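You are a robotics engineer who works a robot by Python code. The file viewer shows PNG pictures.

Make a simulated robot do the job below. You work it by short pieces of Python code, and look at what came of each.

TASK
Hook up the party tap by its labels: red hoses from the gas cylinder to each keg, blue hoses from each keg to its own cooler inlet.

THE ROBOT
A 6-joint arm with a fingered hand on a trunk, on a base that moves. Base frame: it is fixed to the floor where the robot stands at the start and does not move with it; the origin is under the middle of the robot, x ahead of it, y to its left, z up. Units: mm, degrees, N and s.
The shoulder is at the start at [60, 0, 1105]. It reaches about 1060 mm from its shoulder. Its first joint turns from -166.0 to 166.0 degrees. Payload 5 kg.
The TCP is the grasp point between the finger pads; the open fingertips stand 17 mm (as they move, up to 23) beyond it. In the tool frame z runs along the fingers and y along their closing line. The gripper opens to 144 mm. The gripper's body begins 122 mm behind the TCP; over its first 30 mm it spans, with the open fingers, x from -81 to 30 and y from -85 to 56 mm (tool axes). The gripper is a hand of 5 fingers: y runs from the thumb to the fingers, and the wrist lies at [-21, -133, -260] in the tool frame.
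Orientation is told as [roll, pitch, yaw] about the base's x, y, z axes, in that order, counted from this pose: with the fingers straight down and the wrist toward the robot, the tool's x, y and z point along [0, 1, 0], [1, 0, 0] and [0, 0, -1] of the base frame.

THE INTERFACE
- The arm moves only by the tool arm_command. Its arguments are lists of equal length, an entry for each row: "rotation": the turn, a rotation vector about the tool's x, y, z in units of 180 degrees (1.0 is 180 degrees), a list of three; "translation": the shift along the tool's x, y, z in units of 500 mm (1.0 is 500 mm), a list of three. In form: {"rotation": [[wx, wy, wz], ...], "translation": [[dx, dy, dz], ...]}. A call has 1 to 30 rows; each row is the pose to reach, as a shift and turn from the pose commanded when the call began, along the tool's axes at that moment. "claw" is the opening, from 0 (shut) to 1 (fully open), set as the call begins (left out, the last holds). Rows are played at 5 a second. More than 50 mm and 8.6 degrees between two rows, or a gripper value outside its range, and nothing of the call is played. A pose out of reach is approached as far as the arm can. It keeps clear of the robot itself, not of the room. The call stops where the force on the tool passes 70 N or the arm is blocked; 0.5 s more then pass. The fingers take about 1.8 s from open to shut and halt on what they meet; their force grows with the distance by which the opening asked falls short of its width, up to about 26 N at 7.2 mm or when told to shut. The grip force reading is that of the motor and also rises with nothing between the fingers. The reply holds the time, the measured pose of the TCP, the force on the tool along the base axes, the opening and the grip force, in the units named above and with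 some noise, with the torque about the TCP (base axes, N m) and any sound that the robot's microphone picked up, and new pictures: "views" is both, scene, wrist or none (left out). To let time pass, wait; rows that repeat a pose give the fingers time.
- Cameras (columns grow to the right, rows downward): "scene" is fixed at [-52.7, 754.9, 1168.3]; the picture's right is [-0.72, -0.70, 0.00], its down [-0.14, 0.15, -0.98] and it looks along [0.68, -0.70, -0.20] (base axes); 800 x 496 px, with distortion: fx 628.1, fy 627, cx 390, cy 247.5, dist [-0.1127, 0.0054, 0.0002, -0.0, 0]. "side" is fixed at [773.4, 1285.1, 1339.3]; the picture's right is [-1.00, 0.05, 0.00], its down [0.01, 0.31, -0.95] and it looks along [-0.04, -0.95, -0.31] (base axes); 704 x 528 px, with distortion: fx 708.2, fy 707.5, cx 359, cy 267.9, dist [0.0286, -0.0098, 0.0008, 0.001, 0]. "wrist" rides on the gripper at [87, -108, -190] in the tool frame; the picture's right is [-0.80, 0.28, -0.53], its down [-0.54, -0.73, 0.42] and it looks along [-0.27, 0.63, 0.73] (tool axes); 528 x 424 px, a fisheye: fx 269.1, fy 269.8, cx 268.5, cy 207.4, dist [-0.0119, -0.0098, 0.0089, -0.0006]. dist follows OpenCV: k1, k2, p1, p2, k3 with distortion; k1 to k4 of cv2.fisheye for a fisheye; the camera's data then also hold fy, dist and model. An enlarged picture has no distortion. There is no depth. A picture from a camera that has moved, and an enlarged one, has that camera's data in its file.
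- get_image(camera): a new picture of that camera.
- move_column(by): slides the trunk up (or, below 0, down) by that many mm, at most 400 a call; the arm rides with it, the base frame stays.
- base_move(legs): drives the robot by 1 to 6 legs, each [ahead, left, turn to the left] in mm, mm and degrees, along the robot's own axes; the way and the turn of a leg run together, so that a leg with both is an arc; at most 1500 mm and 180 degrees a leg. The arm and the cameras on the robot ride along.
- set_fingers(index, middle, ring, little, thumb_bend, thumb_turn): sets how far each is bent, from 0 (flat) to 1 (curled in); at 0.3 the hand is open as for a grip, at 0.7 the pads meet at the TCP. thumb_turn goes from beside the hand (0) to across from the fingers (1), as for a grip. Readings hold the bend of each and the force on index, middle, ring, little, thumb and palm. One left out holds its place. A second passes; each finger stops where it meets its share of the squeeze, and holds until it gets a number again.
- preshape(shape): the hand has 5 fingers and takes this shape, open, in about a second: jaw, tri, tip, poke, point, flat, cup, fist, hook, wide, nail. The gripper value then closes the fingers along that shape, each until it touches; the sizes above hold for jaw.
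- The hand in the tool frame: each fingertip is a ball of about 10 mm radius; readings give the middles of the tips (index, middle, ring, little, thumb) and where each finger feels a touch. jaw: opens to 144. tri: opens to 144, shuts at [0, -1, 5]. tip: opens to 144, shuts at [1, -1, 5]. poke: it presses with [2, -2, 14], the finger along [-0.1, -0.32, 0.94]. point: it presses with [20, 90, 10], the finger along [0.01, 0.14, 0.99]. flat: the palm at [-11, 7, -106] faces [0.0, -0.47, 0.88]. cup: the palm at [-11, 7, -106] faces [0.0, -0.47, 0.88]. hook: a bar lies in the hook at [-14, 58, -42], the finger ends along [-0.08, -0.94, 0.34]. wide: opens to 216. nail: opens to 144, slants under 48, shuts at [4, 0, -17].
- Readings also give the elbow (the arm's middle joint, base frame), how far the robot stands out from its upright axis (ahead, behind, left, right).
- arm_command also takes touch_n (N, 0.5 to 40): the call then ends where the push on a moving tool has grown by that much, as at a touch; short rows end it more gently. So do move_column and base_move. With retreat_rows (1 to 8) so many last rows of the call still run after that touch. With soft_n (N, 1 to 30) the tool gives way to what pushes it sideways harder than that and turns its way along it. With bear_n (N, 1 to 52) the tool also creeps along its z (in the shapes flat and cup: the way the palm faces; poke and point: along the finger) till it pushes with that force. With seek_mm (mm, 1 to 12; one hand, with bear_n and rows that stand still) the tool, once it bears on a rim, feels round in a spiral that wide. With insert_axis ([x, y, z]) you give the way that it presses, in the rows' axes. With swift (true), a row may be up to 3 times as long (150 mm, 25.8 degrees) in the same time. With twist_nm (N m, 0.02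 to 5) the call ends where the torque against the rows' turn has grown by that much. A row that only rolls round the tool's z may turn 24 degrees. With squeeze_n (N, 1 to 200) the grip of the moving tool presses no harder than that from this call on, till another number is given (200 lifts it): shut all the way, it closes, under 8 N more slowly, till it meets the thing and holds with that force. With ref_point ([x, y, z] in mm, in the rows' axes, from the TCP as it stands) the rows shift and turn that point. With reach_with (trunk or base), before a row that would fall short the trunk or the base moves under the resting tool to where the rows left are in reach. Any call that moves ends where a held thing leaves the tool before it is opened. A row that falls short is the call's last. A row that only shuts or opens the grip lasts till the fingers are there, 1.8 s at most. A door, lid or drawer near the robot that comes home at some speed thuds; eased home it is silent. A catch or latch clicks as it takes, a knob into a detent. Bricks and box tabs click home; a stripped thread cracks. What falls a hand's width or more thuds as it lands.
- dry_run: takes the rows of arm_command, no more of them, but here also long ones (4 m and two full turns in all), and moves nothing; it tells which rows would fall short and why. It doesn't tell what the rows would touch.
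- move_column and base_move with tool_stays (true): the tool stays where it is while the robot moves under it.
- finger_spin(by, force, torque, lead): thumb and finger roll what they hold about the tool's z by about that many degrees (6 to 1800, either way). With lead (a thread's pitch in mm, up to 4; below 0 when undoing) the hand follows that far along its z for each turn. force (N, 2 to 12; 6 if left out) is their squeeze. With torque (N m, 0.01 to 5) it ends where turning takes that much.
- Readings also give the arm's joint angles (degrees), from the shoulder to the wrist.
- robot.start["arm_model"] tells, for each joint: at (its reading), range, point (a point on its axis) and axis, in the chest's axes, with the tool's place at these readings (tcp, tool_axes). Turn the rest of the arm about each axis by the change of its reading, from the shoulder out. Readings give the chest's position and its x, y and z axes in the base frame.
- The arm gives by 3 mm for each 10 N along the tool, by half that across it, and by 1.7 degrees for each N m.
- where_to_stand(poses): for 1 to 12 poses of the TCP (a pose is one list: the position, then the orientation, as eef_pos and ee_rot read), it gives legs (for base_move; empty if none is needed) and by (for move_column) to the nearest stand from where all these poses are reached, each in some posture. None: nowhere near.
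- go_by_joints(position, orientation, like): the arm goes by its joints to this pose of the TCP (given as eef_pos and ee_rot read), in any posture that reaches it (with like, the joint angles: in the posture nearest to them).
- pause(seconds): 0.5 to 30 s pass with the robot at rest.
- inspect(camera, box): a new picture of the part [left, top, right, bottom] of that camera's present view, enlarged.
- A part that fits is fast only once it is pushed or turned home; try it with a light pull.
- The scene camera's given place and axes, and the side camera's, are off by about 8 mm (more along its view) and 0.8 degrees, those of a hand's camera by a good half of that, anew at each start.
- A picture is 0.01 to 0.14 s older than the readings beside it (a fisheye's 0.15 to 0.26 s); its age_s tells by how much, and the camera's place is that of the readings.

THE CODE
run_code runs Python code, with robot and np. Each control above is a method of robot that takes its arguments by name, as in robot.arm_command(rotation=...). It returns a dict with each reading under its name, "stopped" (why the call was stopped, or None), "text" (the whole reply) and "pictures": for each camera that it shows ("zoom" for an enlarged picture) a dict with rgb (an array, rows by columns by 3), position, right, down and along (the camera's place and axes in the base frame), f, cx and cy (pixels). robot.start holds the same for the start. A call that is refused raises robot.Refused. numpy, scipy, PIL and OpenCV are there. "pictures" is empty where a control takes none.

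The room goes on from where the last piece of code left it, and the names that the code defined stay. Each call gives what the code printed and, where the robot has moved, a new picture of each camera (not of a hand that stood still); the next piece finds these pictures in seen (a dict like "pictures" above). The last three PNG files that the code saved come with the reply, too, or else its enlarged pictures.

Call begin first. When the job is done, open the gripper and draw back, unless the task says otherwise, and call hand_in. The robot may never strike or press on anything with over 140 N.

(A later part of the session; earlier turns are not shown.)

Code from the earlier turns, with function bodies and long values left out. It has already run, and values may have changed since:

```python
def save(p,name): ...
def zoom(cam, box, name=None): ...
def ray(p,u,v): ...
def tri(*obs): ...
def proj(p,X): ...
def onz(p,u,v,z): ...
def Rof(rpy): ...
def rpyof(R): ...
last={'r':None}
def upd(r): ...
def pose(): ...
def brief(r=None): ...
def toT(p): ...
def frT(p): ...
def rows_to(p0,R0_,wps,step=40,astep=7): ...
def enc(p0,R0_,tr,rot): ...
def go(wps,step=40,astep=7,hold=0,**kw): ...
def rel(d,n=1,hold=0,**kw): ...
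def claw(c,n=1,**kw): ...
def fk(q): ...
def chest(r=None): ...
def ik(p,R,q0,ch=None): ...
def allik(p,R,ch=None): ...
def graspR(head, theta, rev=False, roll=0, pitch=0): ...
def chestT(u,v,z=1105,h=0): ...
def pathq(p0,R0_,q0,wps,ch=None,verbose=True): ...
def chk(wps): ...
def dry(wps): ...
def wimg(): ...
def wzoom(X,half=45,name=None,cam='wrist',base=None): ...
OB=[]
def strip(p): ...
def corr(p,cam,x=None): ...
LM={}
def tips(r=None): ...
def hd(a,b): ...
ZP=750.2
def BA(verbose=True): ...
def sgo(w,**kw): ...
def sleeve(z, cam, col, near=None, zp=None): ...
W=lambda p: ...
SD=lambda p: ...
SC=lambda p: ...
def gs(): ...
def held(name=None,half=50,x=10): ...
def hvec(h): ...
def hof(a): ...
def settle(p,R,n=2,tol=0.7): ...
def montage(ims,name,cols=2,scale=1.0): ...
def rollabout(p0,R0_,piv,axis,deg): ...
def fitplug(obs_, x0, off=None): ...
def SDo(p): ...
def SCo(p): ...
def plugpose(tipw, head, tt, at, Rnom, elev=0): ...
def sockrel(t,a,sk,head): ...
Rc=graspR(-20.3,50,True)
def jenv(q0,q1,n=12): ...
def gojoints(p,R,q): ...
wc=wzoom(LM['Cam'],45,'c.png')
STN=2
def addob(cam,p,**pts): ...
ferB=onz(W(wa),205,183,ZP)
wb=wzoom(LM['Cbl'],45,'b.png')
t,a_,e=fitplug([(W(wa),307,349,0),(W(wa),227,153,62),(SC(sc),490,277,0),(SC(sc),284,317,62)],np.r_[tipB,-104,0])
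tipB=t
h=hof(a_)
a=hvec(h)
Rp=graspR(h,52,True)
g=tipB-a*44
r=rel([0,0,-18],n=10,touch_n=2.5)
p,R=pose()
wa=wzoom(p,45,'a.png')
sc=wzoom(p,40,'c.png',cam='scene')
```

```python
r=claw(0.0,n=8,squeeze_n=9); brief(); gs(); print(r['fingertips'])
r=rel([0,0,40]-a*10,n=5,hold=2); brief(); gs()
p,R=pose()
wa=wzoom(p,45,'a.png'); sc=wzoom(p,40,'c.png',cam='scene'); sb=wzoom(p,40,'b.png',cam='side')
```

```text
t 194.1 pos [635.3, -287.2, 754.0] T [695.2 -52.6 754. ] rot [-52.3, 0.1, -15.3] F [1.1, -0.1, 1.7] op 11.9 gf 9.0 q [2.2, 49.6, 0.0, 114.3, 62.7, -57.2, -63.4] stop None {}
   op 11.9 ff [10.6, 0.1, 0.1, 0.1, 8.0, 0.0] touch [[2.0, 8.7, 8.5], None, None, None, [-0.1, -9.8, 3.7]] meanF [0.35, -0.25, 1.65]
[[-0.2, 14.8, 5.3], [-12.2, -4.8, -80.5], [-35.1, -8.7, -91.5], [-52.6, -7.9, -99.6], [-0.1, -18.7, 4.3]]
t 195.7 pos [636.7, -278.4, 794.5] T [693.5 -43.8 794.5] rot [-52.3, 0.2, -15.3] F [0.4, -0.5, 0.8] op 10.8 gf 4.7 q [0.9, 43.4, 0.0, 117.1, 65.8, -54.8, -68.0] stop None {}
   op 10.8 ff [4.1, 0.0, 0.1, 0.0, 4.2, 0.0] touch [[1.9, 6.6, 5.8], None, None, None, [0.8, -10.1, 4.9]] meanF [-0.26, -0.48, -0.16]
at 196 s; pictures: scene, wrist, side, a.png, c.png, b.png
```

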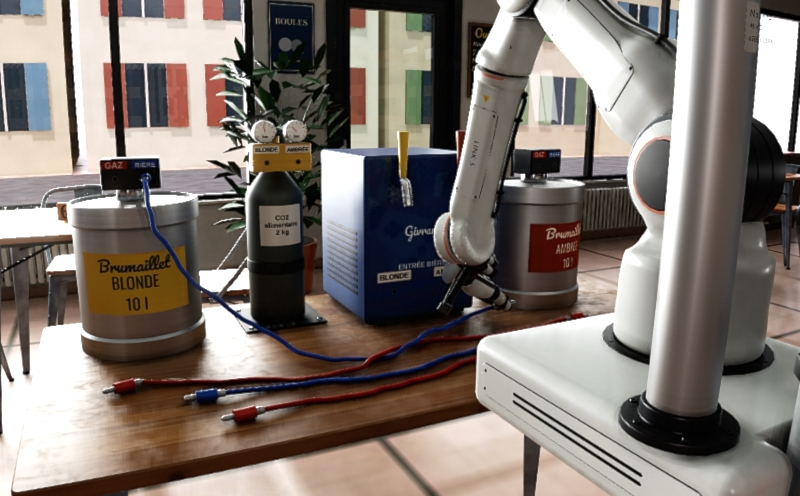

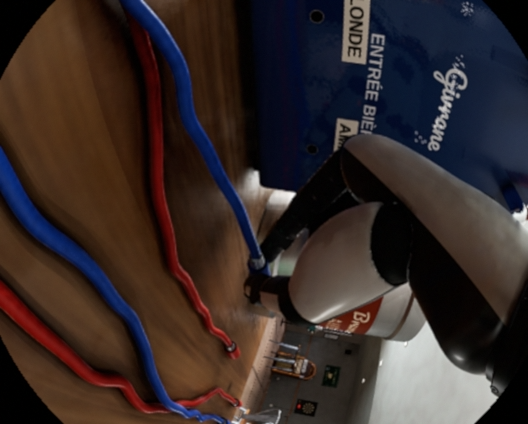

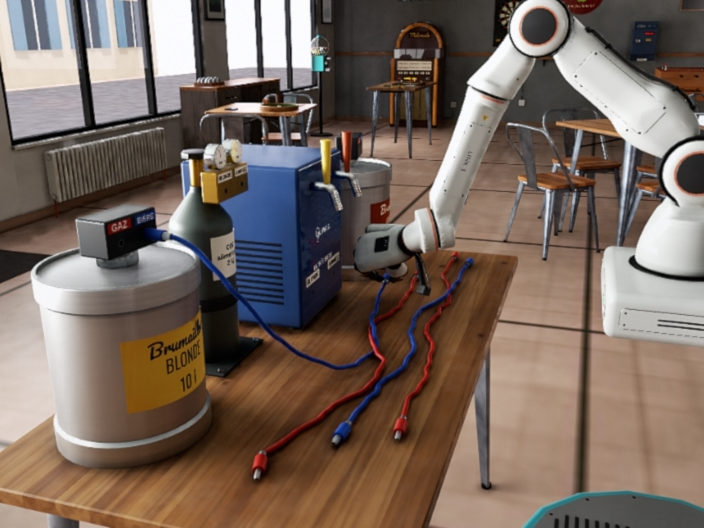

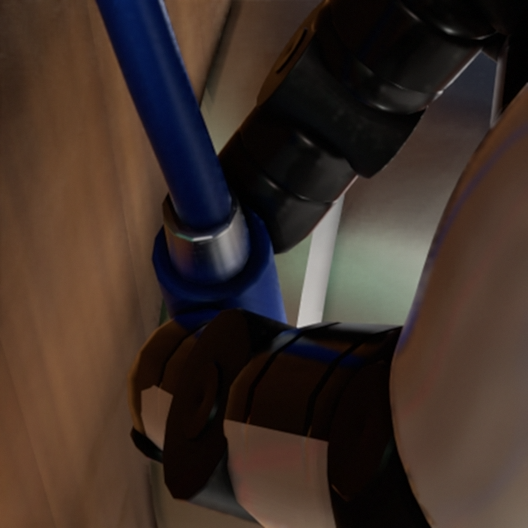

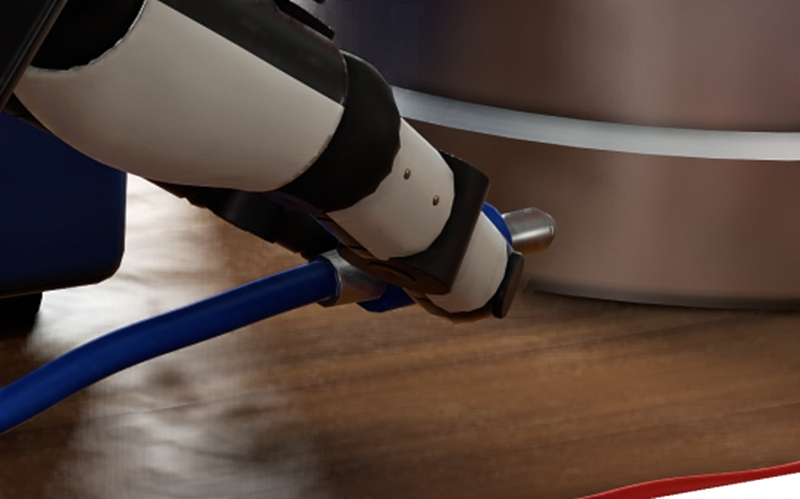

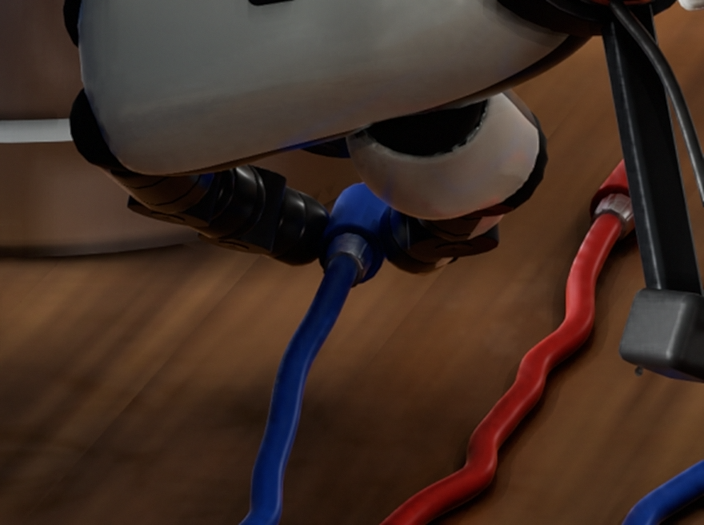

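```python
r=claw(0.0,n=2,squeeze_n=13); brief(); gs()
Rc=graspR(-20.3,52,True)
r=sgo([(frT([670,10,815]),graspR(-75,52,True)),(frT([680,90,820]),graspR(-40,52,True)),(frT([715,135,816]),Rc)],step=25,astep=6,hold=2); gs()
p,R=pose()
wa=wzoom(p,45,'a.png'); sc=wzoom(p+hvec(-20)*20,55,'c.png',cam='scene'); sb=wzoom(p+hvec(-20)*25,50,'b.png',cam='side')
```

```text
t 196.3 pos [636.7, -278.4, 794.6] T [693.5 -43.8 794.6] rot [-52.3, 0.2, -15.3] F [0.9, 0.7, 0.4] op 9.4 gf 6.1 q [0.9, 43.4, 0.0, 117.1, 65.8, -54.8, -68.0] stop None {}
   op 9.4 ff [5.8, 0.0, 0.0, 0.1, 5.9, 0.0] touch [[1.5, 7.6, 5.7], None, None, None, [1.2, -11.0, 5.1]] meanF [-0.37, -0.32, -0.22]
 ok min [  1.5  33.9 118.  -58.9 -61.7 -65.9] max [ 18.9  42.6 134.5  61.1 -54.6 -24.1] end [ 18.8  40.4 118.  -58.9 -61.7 -24.1] err 0.0 dq 4.4
every row is in reach
t 200.5 pos [718.3, -117.4, 816.2] T [715.1 135.4 816.2] rot [-52.0, 0.1, 69.9] F [1.0, 0.6, -0.4] op 11.5 gf 5.4 q [18.5, 40.1, 0.0, 118.3, -59.0, -61.5, -24.2] stop None {}
   op 11.5 ff [5.8, 0.0, 0.1, 0.0, 6.1, 0.1] touch [[1.9, 7.8, 5.5], None, None, None, [0.7, -9.8, 4.3]] meanF [0.19, -0.11, -0.2]
at 200 s; pictures: scene, wrist, side, a.png, c.png, b.png
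```

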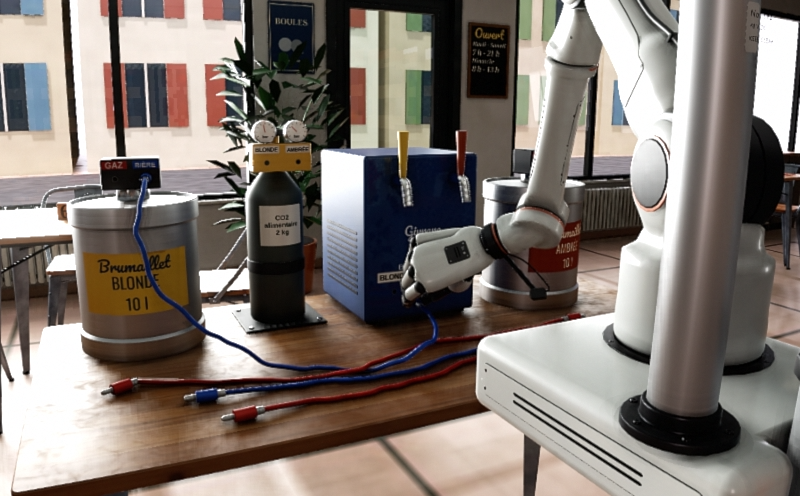

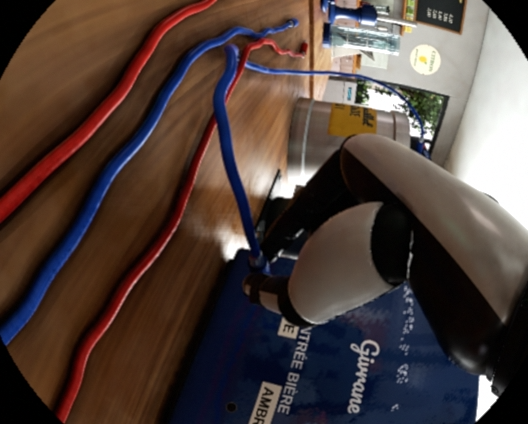

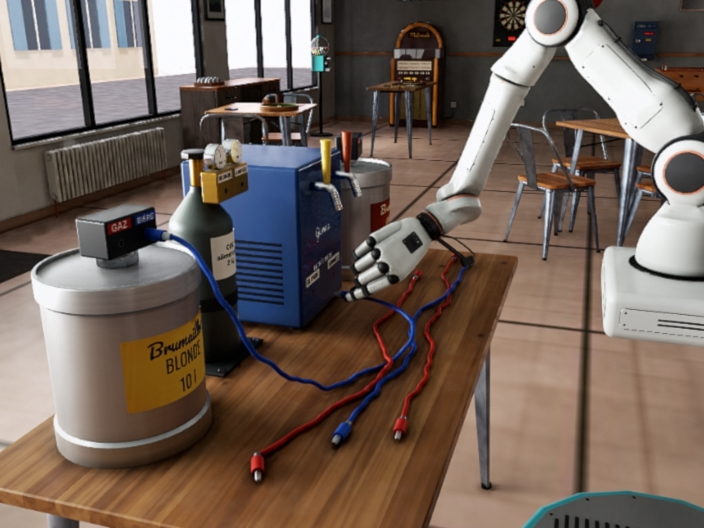

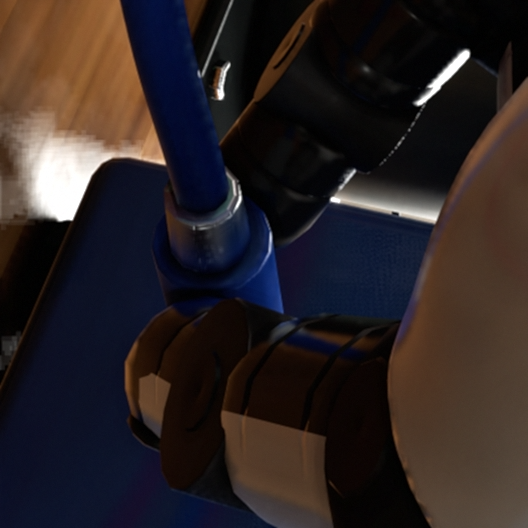

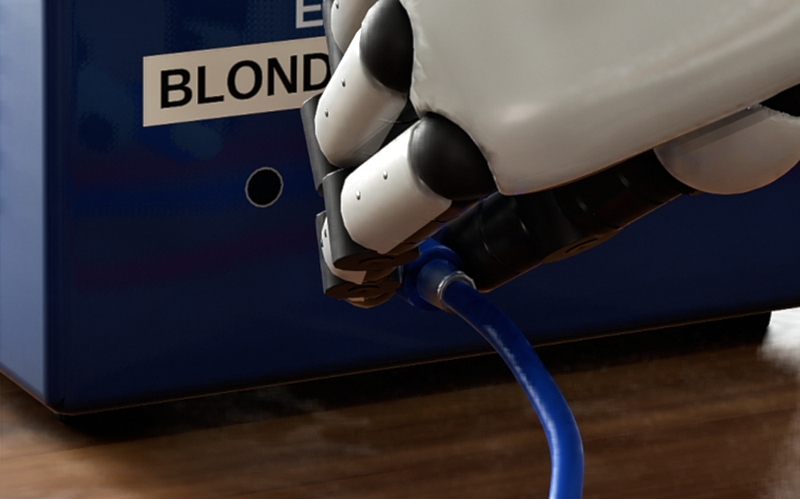

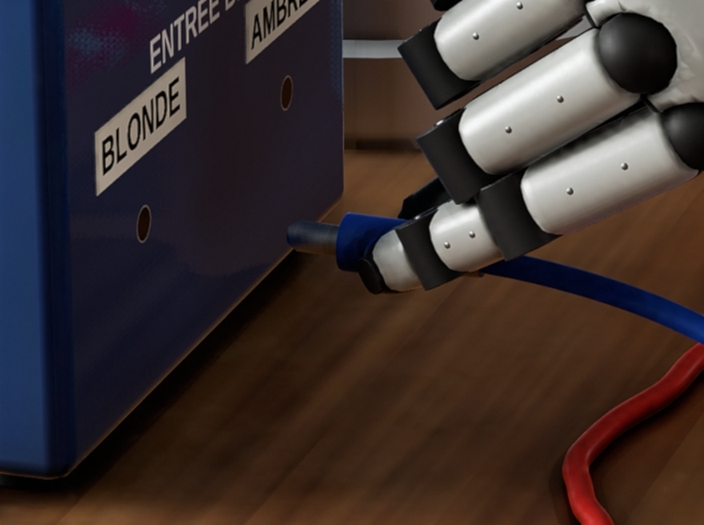

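```python
p,R=pose()
t,a,e=fitplug([(W(wa),201,197,62),(W(wa),211,247,50),(SC(sc),455,291,62),(SC(sc),432,274,50),(SD(sb),287,234,0),(SD(sb),342,241,18),(SD(sb),492,260,None)],np.r_[p+hvec(-20)*40,-20,0])
print(e,'tool',R.T@(t-p),np.round(R.T@a,3).tolist()); sockrel(t,a,LM['Cbl'],-20.3)
T_=tips()[[0,4]]; print('balls rel plug',[( (x-t)@a, (x-t)@hvec(hof(a)+90),(x-t-((x-t)@a)*a)[2]) for x in T_])
print('socket pred',proj(SC(sc),LM['Cbl']),proj(SD(sb),LM['Cbl']))
o,d=ray(W(wb),271.5,268); n=hvec(-20.3); skw=o+d*((LM['Cbl']-o)@n)/(d@n); print('wrist socket',toT(skw),toT(LM['Cbl']))
print('wrist ferrule pred',proj(W(wa),[t-a*62,t-a*50]),'scene',proj(SC(sc),[t-a*62,t-a*50]),'side',proj(SD(sb),[t,t-a*18,t-a*62]))
```

```text
1.4510900730421596 tool [-23.1  -5.5  39.9] [-0.612, -0.083, 0.786]
tip rel socket: along -42.6 left -10.2 up -2.0 | yaw err -4.6 elev -0.1
balls rel plug [(np.float64(-43.525344809722654), np.float64(16.10555718930226), np.float64(0.6498095182796885)), (np.float64(-42.203692659975836), np.float64(-17.196523882348977), np.float64(2.738977601194782))]
socket pred [264.1 186.5] [143.5 224.2]
wrist socket [803.4 136.9 812. ] [803.4 139.7 811.8]
wrist ferrule pred [[211.1 199.1]
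 [216.8 247.7]] scene [[455.1 291.8]
 [437.  279. ]] side [[286.  233.6]
 [340.2 241.2]
 [474.5 260.2]]
at 200 s; pictures: none, as the robot has not moved
```

```python
WO=LM['Cbl']-skw
def Wo(p): q=W(p);q['position']=q['position']+WO;return q
t,a,e=fitplug([(Wo(wa),201,197,62),(Wo(wa),211,247,50),(SC(sc),455,291,62),(SC(sc),432,274,50),(SD(sb),287,234,0),(SD(sb),342,241,18),(SD(sb),492,260,None)],np.r_[p+hvec(-20)*40,-20,0])
print(e); sockrel(t,a,LM['Cbl'],-20.3)
tt,at=R.T@(t-p),R.T@a; print(tt,np.round(at,3).tolist())
HC=-20.3; ak=hvec(HC); sk=LM['Cbl']
w=[plugpose(sk-ak*11,HC,tt,at,R)]
r=sgo(w,step=12,astep=3,hold=3); gs(); print('target',w[-1][0],rpyof(w[-1][1]))
p,R=pose()
wa=wzoom(p,45,'a.png'); sc=wzoom(p,40,'c.png',cam='scene'); sb=wzoom(p+hvec(-20)*15,40,'b.png',cam='side')
L=np.array([sk-ak*s for s in (0,11,29,61,73)])
print('side',proj(SD(sb),L));print('scene',proj(SC(sc),L));print('wrist',proj(Wo(wa),L))
```

```text
1.428254063977647
tip rel socket: along -44.4 left -5.2 up -0.0 | yaw err -0.9 elev 1.4
[-23.5  -0.5  37.2] [-0.634, -0.02, 0.773]
 ok min [ 17.1  41.5 111.2 -63.8 -60.4 -20.9] max [ 17.9  42.6 114.6 -61.4 -59.4 -17.7] end [ 17.1  42.6 111.2 -63.8 -59.4 -17.7] err 0.0 dq 3.4
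every row is in reach
t 201.8 pos [751.0, -125.1, 816.2] T [748.5 139.3 816.2] rot [-50.7, 0.1, 70.4] F [-0.6, -0.7, 0.1] op 11.5 gf 6.3 q [16.9, 42.3, 0.0, 111.7, -63.1, -59.2, -18.1] stop None {}
   op 11.5 ff [5.9, 0.1, 0.0, 0.1, 6.1, 0.0] touch [[2.1, 6.2, 6.0], None, None, None, [0.1, -10.8, 4.3]] meanF [0.25, -0.22, -0.38]
target [ 751.3 -124.8  817.3] [-50.6   0.1  70.8]
side [[187.3 227.6]
 [229.5 232.2]
 [298.9 239.9]
 [423.6 253.7]
 [470.7 258.9]]
scene [[264.2 183.6]
 [287.7 197.2]
 [326.9 219.9]
 [399.  261.8]
 [426.9 278. ]]
wrist [[267.6 432.1]
 [261.5 403.4]
 [250.7 352.4]
 [228.3 247. ]
 [218.7 201.6]]
at 202 s; pictures: scene, wrist, side, a.png, c.png, b.png
```

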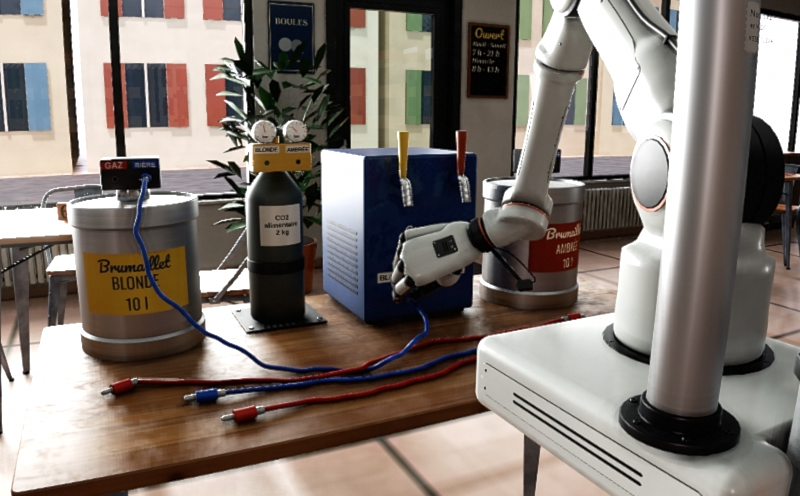

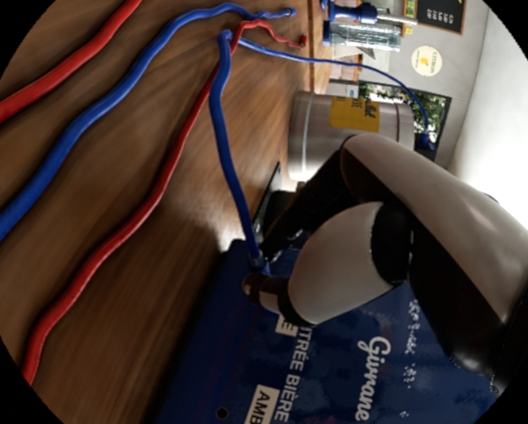

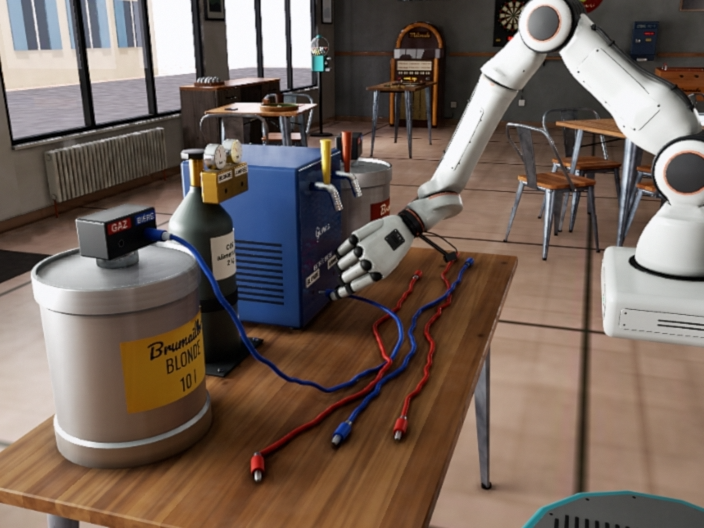

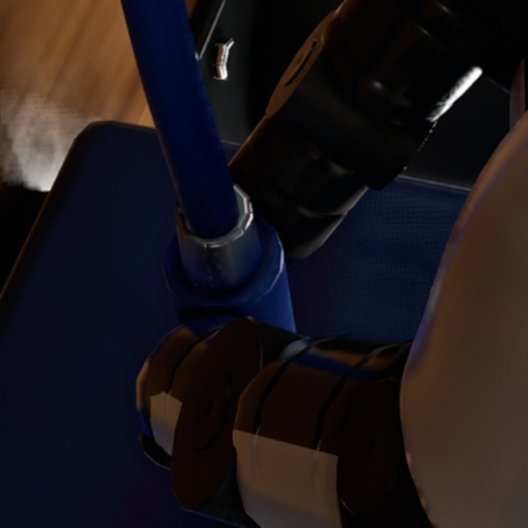

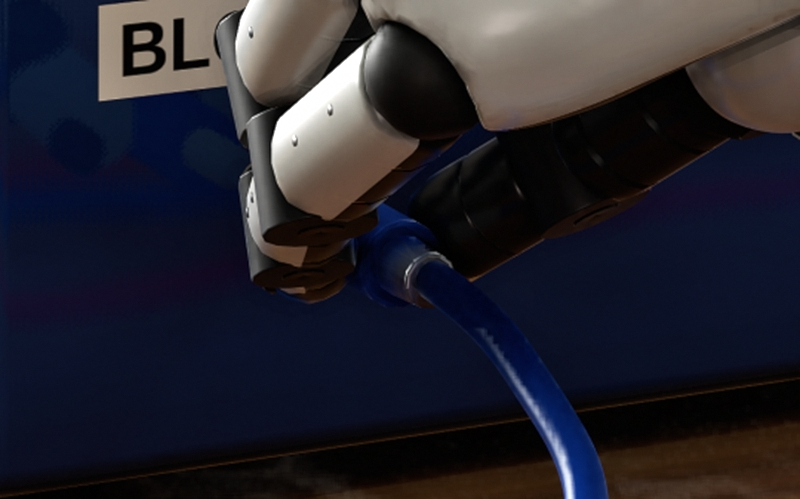

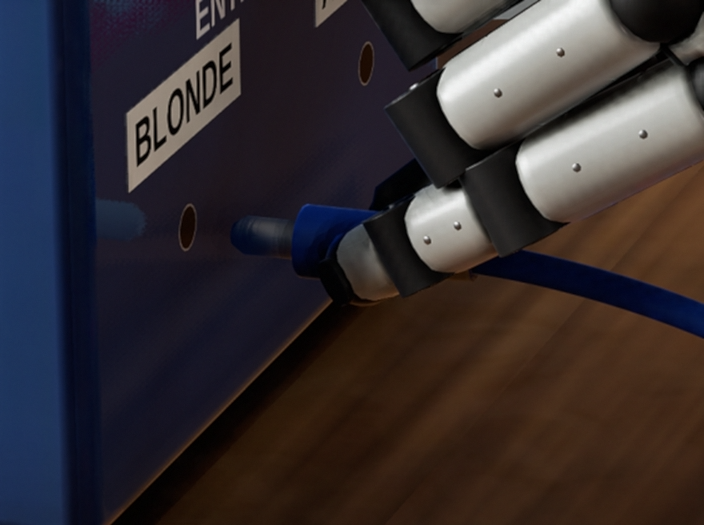

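```python
r=rel(ak*19+[0,0,0.3],n=8,touch_n=4,squeeze_n=200,claw=0.0); brief(); gs()
p,R=pose(); print('tip along',(p+R@tt-sk)@ak)
sb=wzoom(sk-ak*30,40,'b.png',cam='side'); wa=wzoom(p,45,'a.png'); print(proj(SD(sb),[sk-ak*s for s in (0,10,18)]))
```

```text
t 203.9 pos [768.7, -130.5, 817.9] T [767.  140.3 817.9] rot [-50.7, 0.1, 70.4] F [-2.2, 0.4, 0.7] op 11.1 gf 20.7 q [16.3, 43.8, 0.0, 108.3, -64.4, -58.4, -15.9] stop None {}
   op 11.1 ff [14.1, 0.1, 0.0, 0.1, 14.1, 0.0] touch [[1.7, 7.1, 5.7], None, None, None, [0.9, -8.5, 4.1]] meanF None
tip along 7.344686346526092
[[222.5 210.1]
 [260.9 214.3]
 [291.6 217.7]]
at 204 s; pictures: scene, wrist, side, b.png, a.png
```

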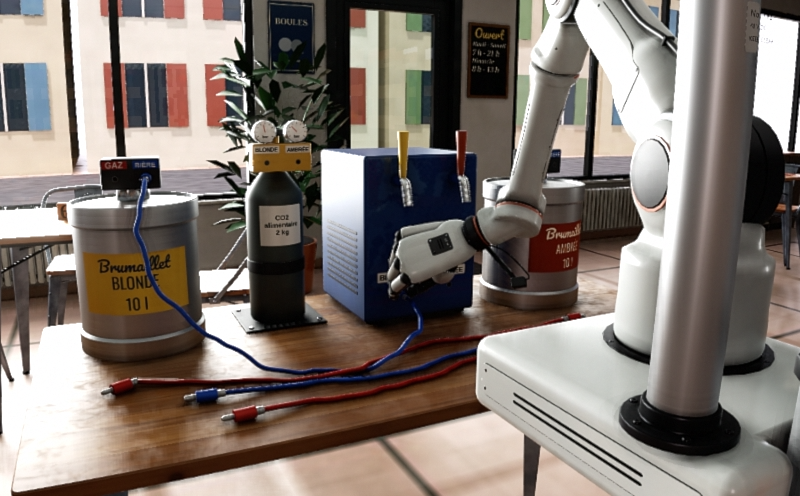

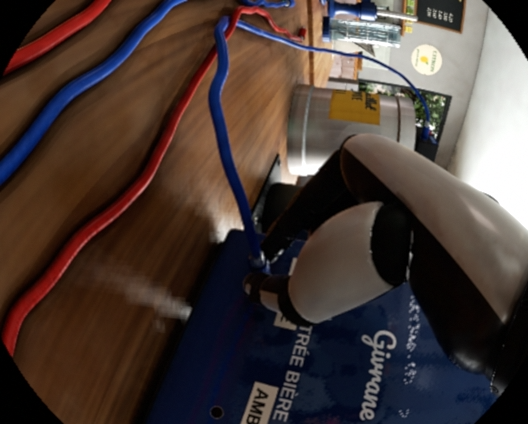

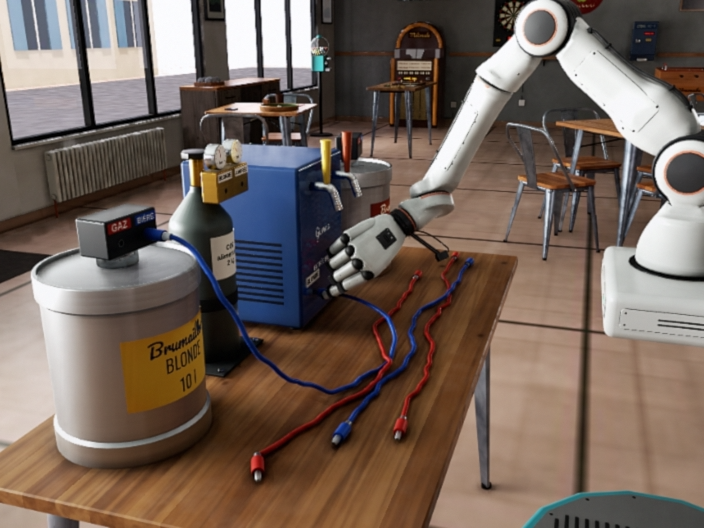

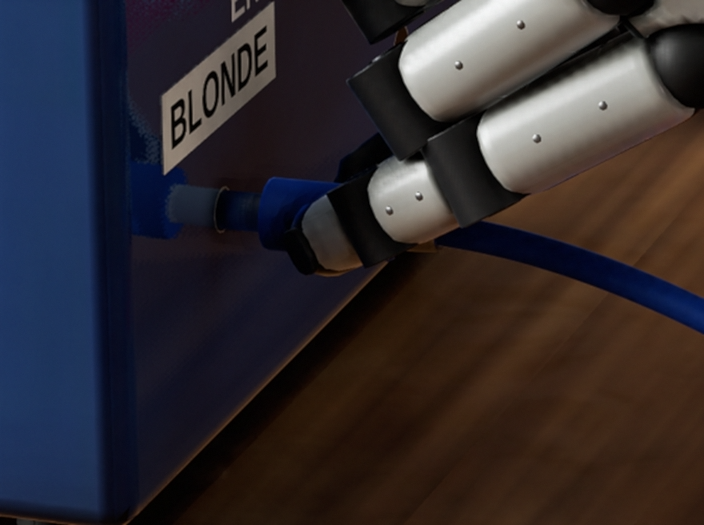

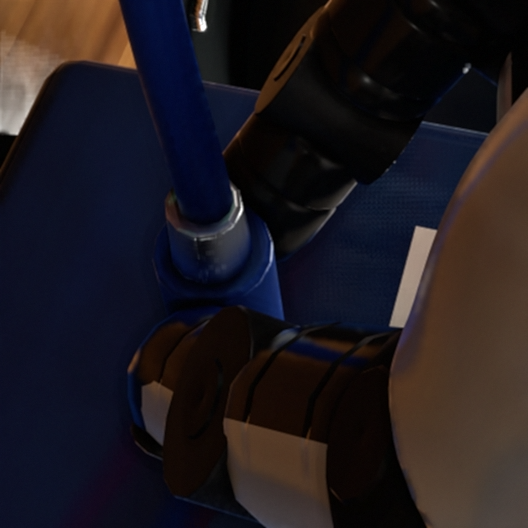

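```python
def push(ak,sk,tt,first=10,step=2.5,nmax=6,fmax=26):
    r=rel(ak*first,n=6,touch_n=18); 
    for i in range(nmax+1):
        p,R=pose(); F=-np.array(r['force'])@ak
        print('along %.1f F %.1f'%((p+R@tt-sk)@ak,F),r['force'],r.get('heard'),r['finger forces'],r['stopped'])
        if r.get('heard') or F>fmax or i==nmax or (r['stopped'] and 'left' in r['stopped']): break
        r=rel(ak*step,n=2,hold=1)
    return r
r=push(ak,sk,tt); gs()
sb=wzoom(sk-ak*30,40,'b.png',cam='side'); print(proj(SD(sb),[sk-ak*s for s in (0,10,18)]))
```

```text
along 13.6 F 8.3 [-8.2, 1.9, 0.4] None [25.1, 0.0, 0.0, 0.0, 25.6, 0.0] None
along 14.7 F 11.8 [-11.2, 3.6, 0.3] None [25.9, 0.1, 0.0, 0.0, 26.3, 0.0] None
along 17.0 F 16.0 [-15.3, 4.9, 0.7] None [27.3, 0.2, 0.0, 0.0, 28.7, 0.0] None
along 19.8 F 11.1 [-10.9, 2.4, 0.1] snap [26.8, 0.0, 0.0, 0.0, 28.3, 0.1] None
   op 11.2 ff [26.8, 0.0, 0.0, 0.0, 28.3, 0.1] touch [[1.4, 6.7, 5.1], None, None, None, [0.8, -9.1, 3.6]] meanF None
[[222.5 210.1]
 [260.9 214.3]
 [291.6 217.7]]
at 208 s; pictures: scene, wrist, side, b.png
```

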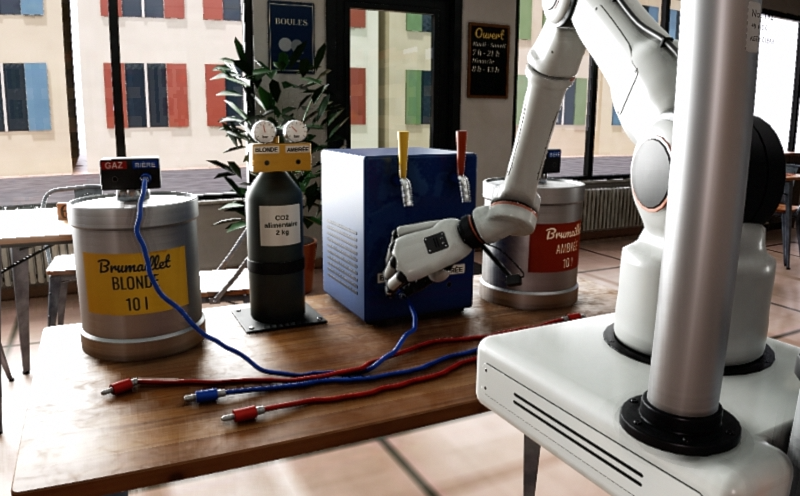

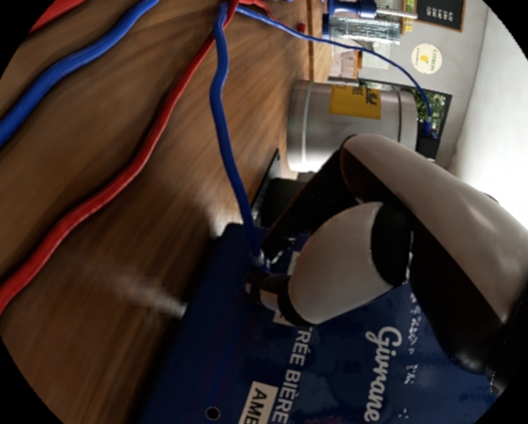

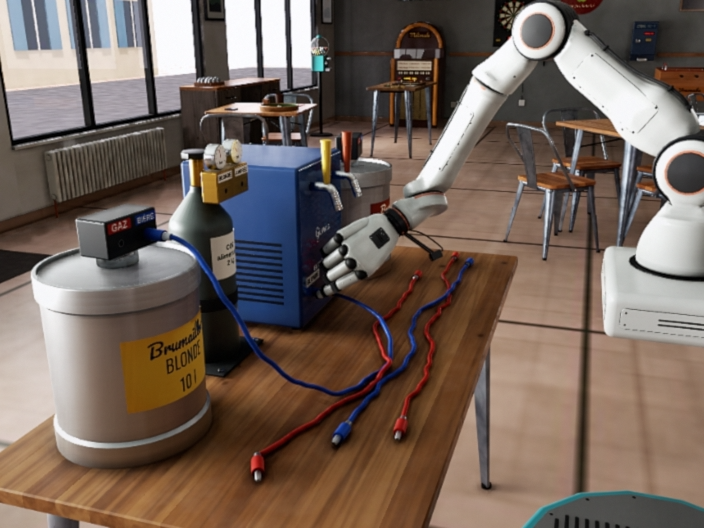

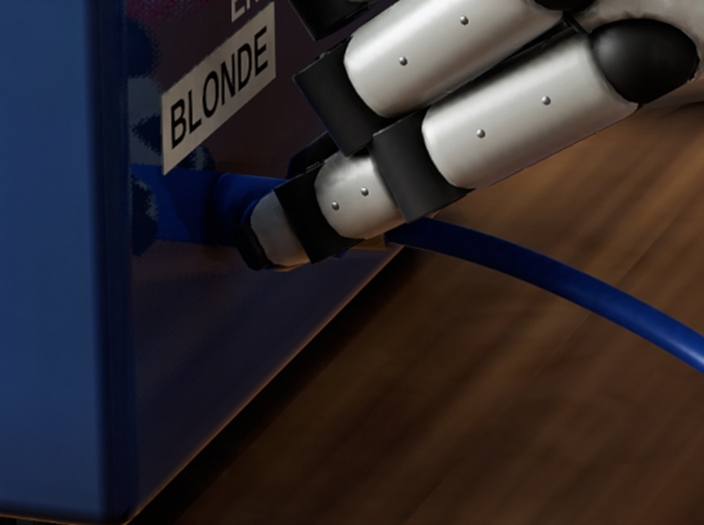

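```python
def pulltest(ak):
    r=last['r']
    for i in range(7):
        F=np.array(r.get('mean force') or r['force'])@ak
        if F>3: break
        r=rel(-ak*(3 if F<-6 else 1.5),n=1,hold=2)
        print('  pull %.1f'%(np.array(r['mean force'])@ak),np.round(toT(r['eef_pos']),1),r.get('heard'))
    return r
pulltest(ak)
r=claw(0.3,n=4); gs()
p,R=pose()
sgo([(p+[0,0,14]-ak*25,R),(p+[0,0,40]-ak*110,R),(frT([640,60,930]),graspR(-50,50,True))],step=20,astep=6,hold=2)
sb=wzoom(sk-ak*30,40,'b.png',cam='side'); sc=wzoom(frT([640,250,760]),150,'c.png',cam='scene')
```

```text
pull -6.4 [779.4 140.1 817.1] None
  pull 0.2 [777.9 140.  816.7] None
  pull 2.3 [777.5 139.7 816.6] None
  pull 5.6 [777.8 139.  818.4] None
   op 46.1 ff [0.0, 0.0, 0.0, 0.0, 0.0, 0.0] touch None meanF [-0.1, -0.11, -0.28]
 ok min [ 16.5  10.4 108.8 -64.6 -61.7 -26.4] max [ 20.8  42.8 141.4 -39.5 -44.1 -15.6] end [ 19.2  10.4 141.4 -39.5 -44.1 -26.4] err 0.0 dq 3.3
every row is in reach
t 216.7 pos [618.9, -162.3, 929.6] T [637.1  59.2 929.6] rot [-49.7, -0.4, 40.2] F [-0.4, 0.6, 0.6] op 46.0 gf 0.0 q [19.5, 10.0, 0.0, 141.8, -40.3, -44.4, -25.5] stop None {}
at 217 s; pictures: scene, wrist, side, b.png, c.png
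```

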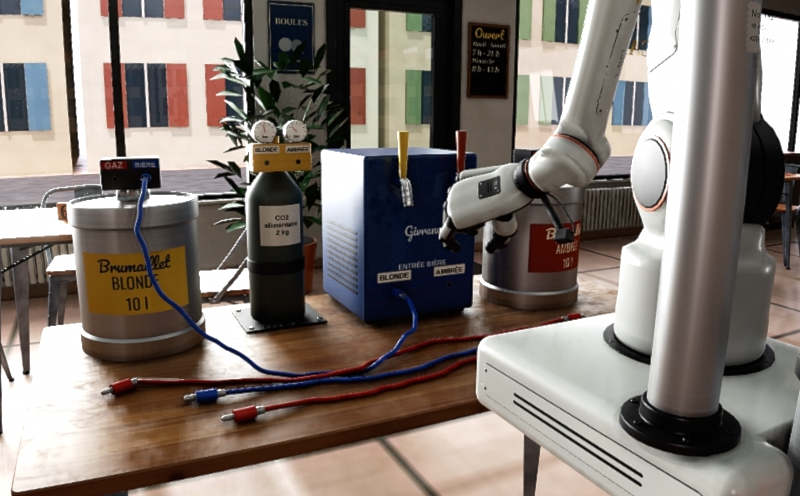

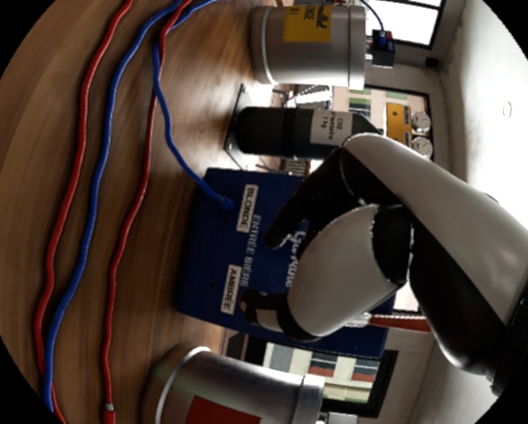

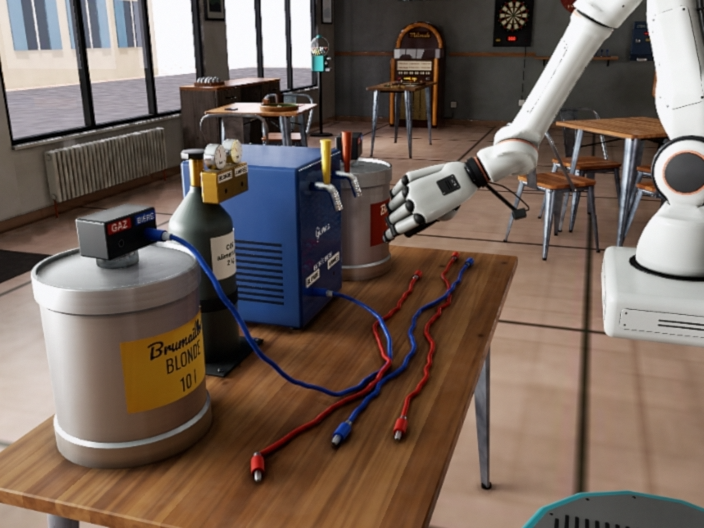

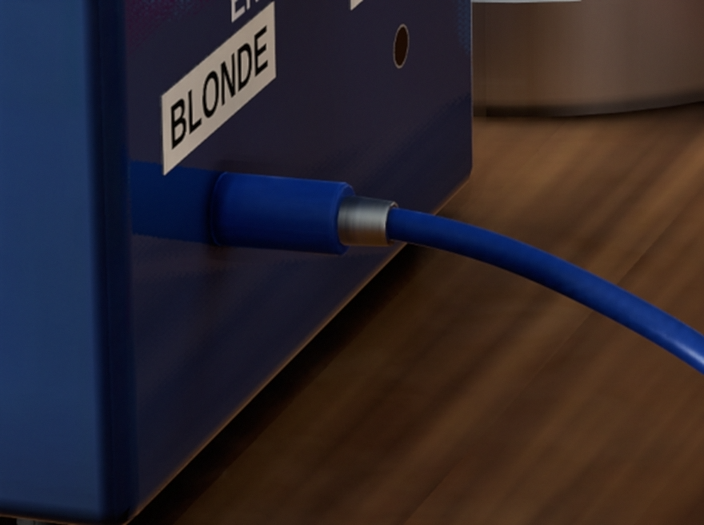

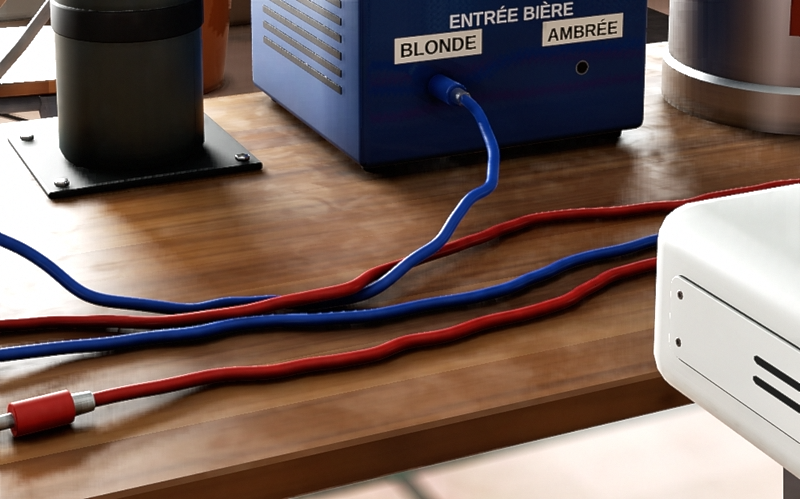

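```python
X=frT([548,-355,ZP])
Rp=graspR(-115,52,True)
sgo([(frT([580,-120,930]),graspR(-85,52,True)),(frT([555,-330,880]),Rp)],step=30,astep=6,hold=3)
wa=wzoom(X,45,'a.png'); sb=wzoom(X,40,'b.png',cam='side'); print(proj(W(wa),X))
```

```text
ok min [ 20.8   8.4 122.6 -37.7 -44.1 -64.7] max [ 39.   29.9 145.1  29.5 -39.4 -27.1] end [ 39.   29.9 122.6  29.5 -39.4 -64.7] err 0.0 dq 3.7
every row is in reach
t 220.5 pos [410.7, -501.2, 882.8] T [ 557.4 -330.5  882.8] rot [-52.0, 0.3, -25.0] F [0.1, -1.1, 0.2] op 46.0 gf 0.0 q [38.6, 29.6, 0.0, 122.3, 30.5, -38.7, -66.0] stop None {}
[283.7 254. ]
at 221 s; pictures: scene, wrist, side, a.png, b.png
```

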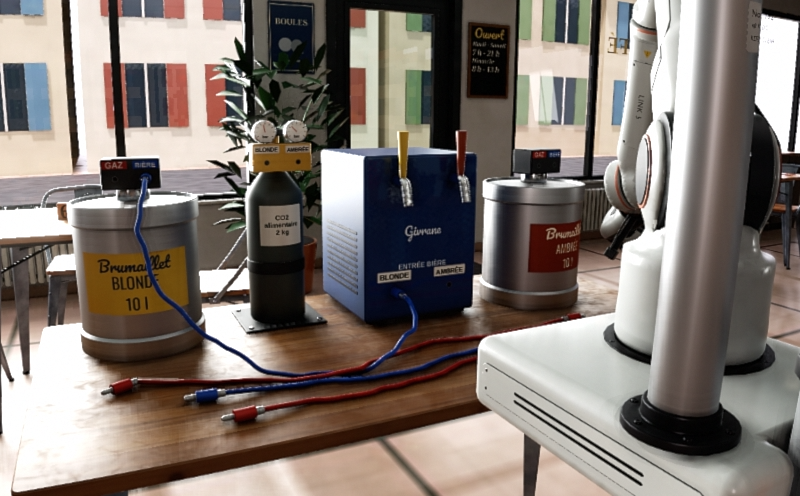

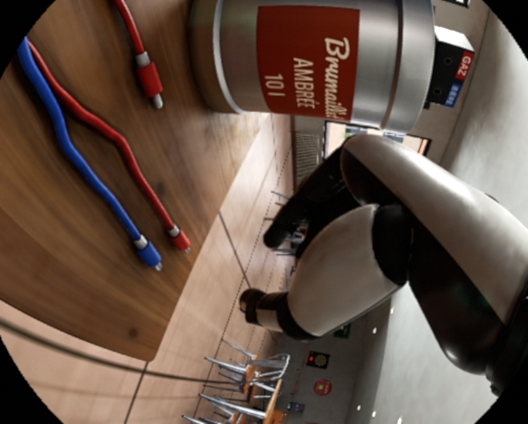

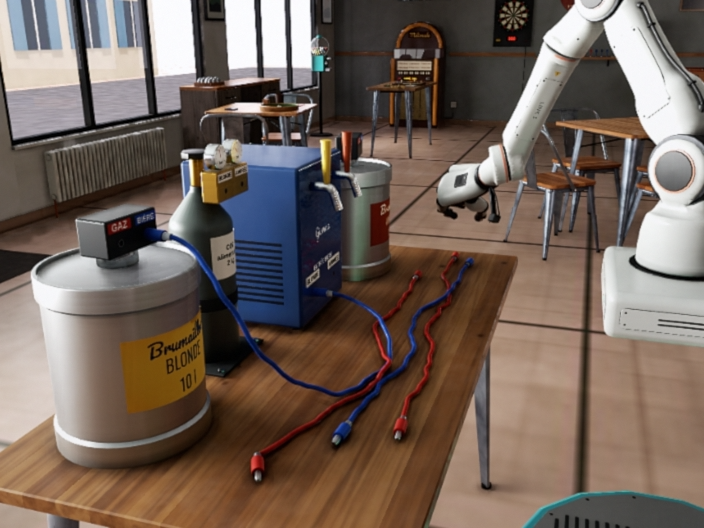

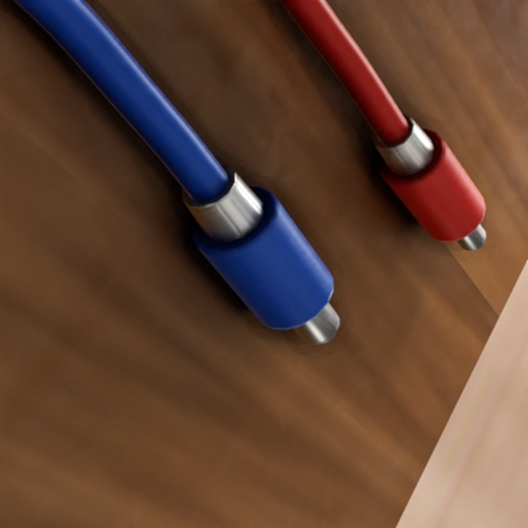

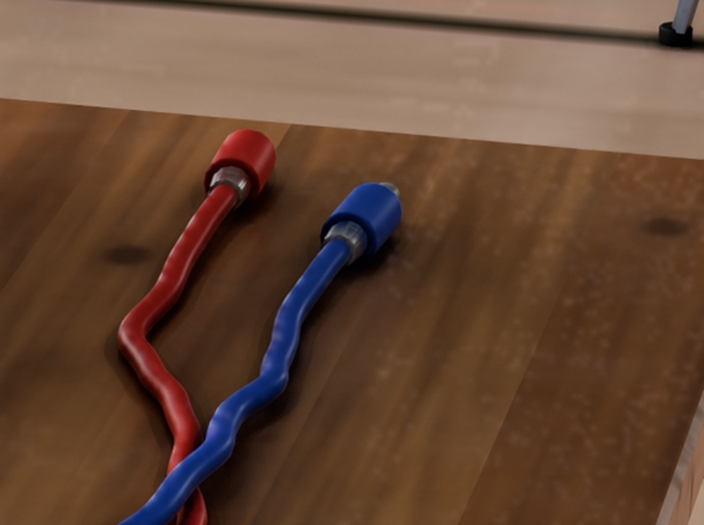

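```python
def plug_on_table(z,tipuv,feruv):
    t=onz(W(z),*tipuv,ZP); f=onz(W(z),*feruv,ZP); h=hof(t-f)
    print('tip',toT(t),'fer',toT(f),'len %.1f head %.1f'%(np.linalg.norm(t-f),h))
    a=hvec(h); return (t+f)/2+a*31,h
def pick_rev(tip,h,back=45,theta=52,squeeze=14,op=0.23,roll=0):
    a=hvec(h); Rp=graspR(h,theta,True,roll=roll); g=tip-a*back; g[2]=768
    if sgo([(g+[0,0,30],Rp),(g,Rp)],step=20,astep=5,hold=3,claw=op) is None: return None
    settle(g,Rp,n=1,tol=1.0)
    r=rel([0,0,-19],n=10,touch_n=2.5); brief(); gs(); print(toT(tips()[[0,4]]))
    return r
tipB,h=plug_on_table(wa,(328,333),(210,190)); plug_on_table(wa,(477,241),(394,134))
pick_rev(tipB,h)
p,R=pose(); wa=wzoom(p,45,'a.png'); sb=wzoom(p,35,'b.png',cam='side')
```

```text
tip [ 542.  -385.3  750.2] fer [ 546.7 -323.9  750.2] len 61.5 head -114.4
tip [ 590.9 -427.7  750.2] fer [ 589.4 -367.2  750.2] len 60.5 head -108.6
 ok min [ 39.1  31.9 117.5  25.3 -52.4 -63.8] max [ 41.   46.6 121.7  29.1 -40.6 -54.6] end [ 41.   46.6 117.5  25.6 -52.4 -54.6] err 0.0 dq 2.6
every row is in reach
t 222.6 pos [395.7, -505.7, 768.2] T [ 544.8 -339.9  768.2] rot [-52.1, -0.1, -24.7] F [0.1, -0.4, -0.1] op 31.2 gf 0.0 q [40.9, 46.8, 0.0, 117.7, 26.3, -53.1, -54.5] stop None {}
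t 225.7 pos [396.1, -507.5, 753.3] T [ 545.8 -341.4  753.3] rot [-52.1, -0.1, -24.1] F [0.5, 0.5, 1.0] op 34.8 gf 0.0 q [41.1, 48.8, 0.0, 116.7, 25.5, -54.1, -53.7] stop stopped in row 9: the force on the tool changed by as much as was asked; the commanded pose now lies on the row's line, as far along as the tool got {}
   op 34.8 ff [0.0, 0.0, 0.0, 0.0, 0.8, 0.0] touch [None, None, None, None, [5.0, -32.6, 18.7]] meanF None
[[ 571.2 -347.4  750. ]
 [ 518.4 -342.6  751.4]]
at 226 s; pictures: scene, wrist, side, a.png, b.png
```

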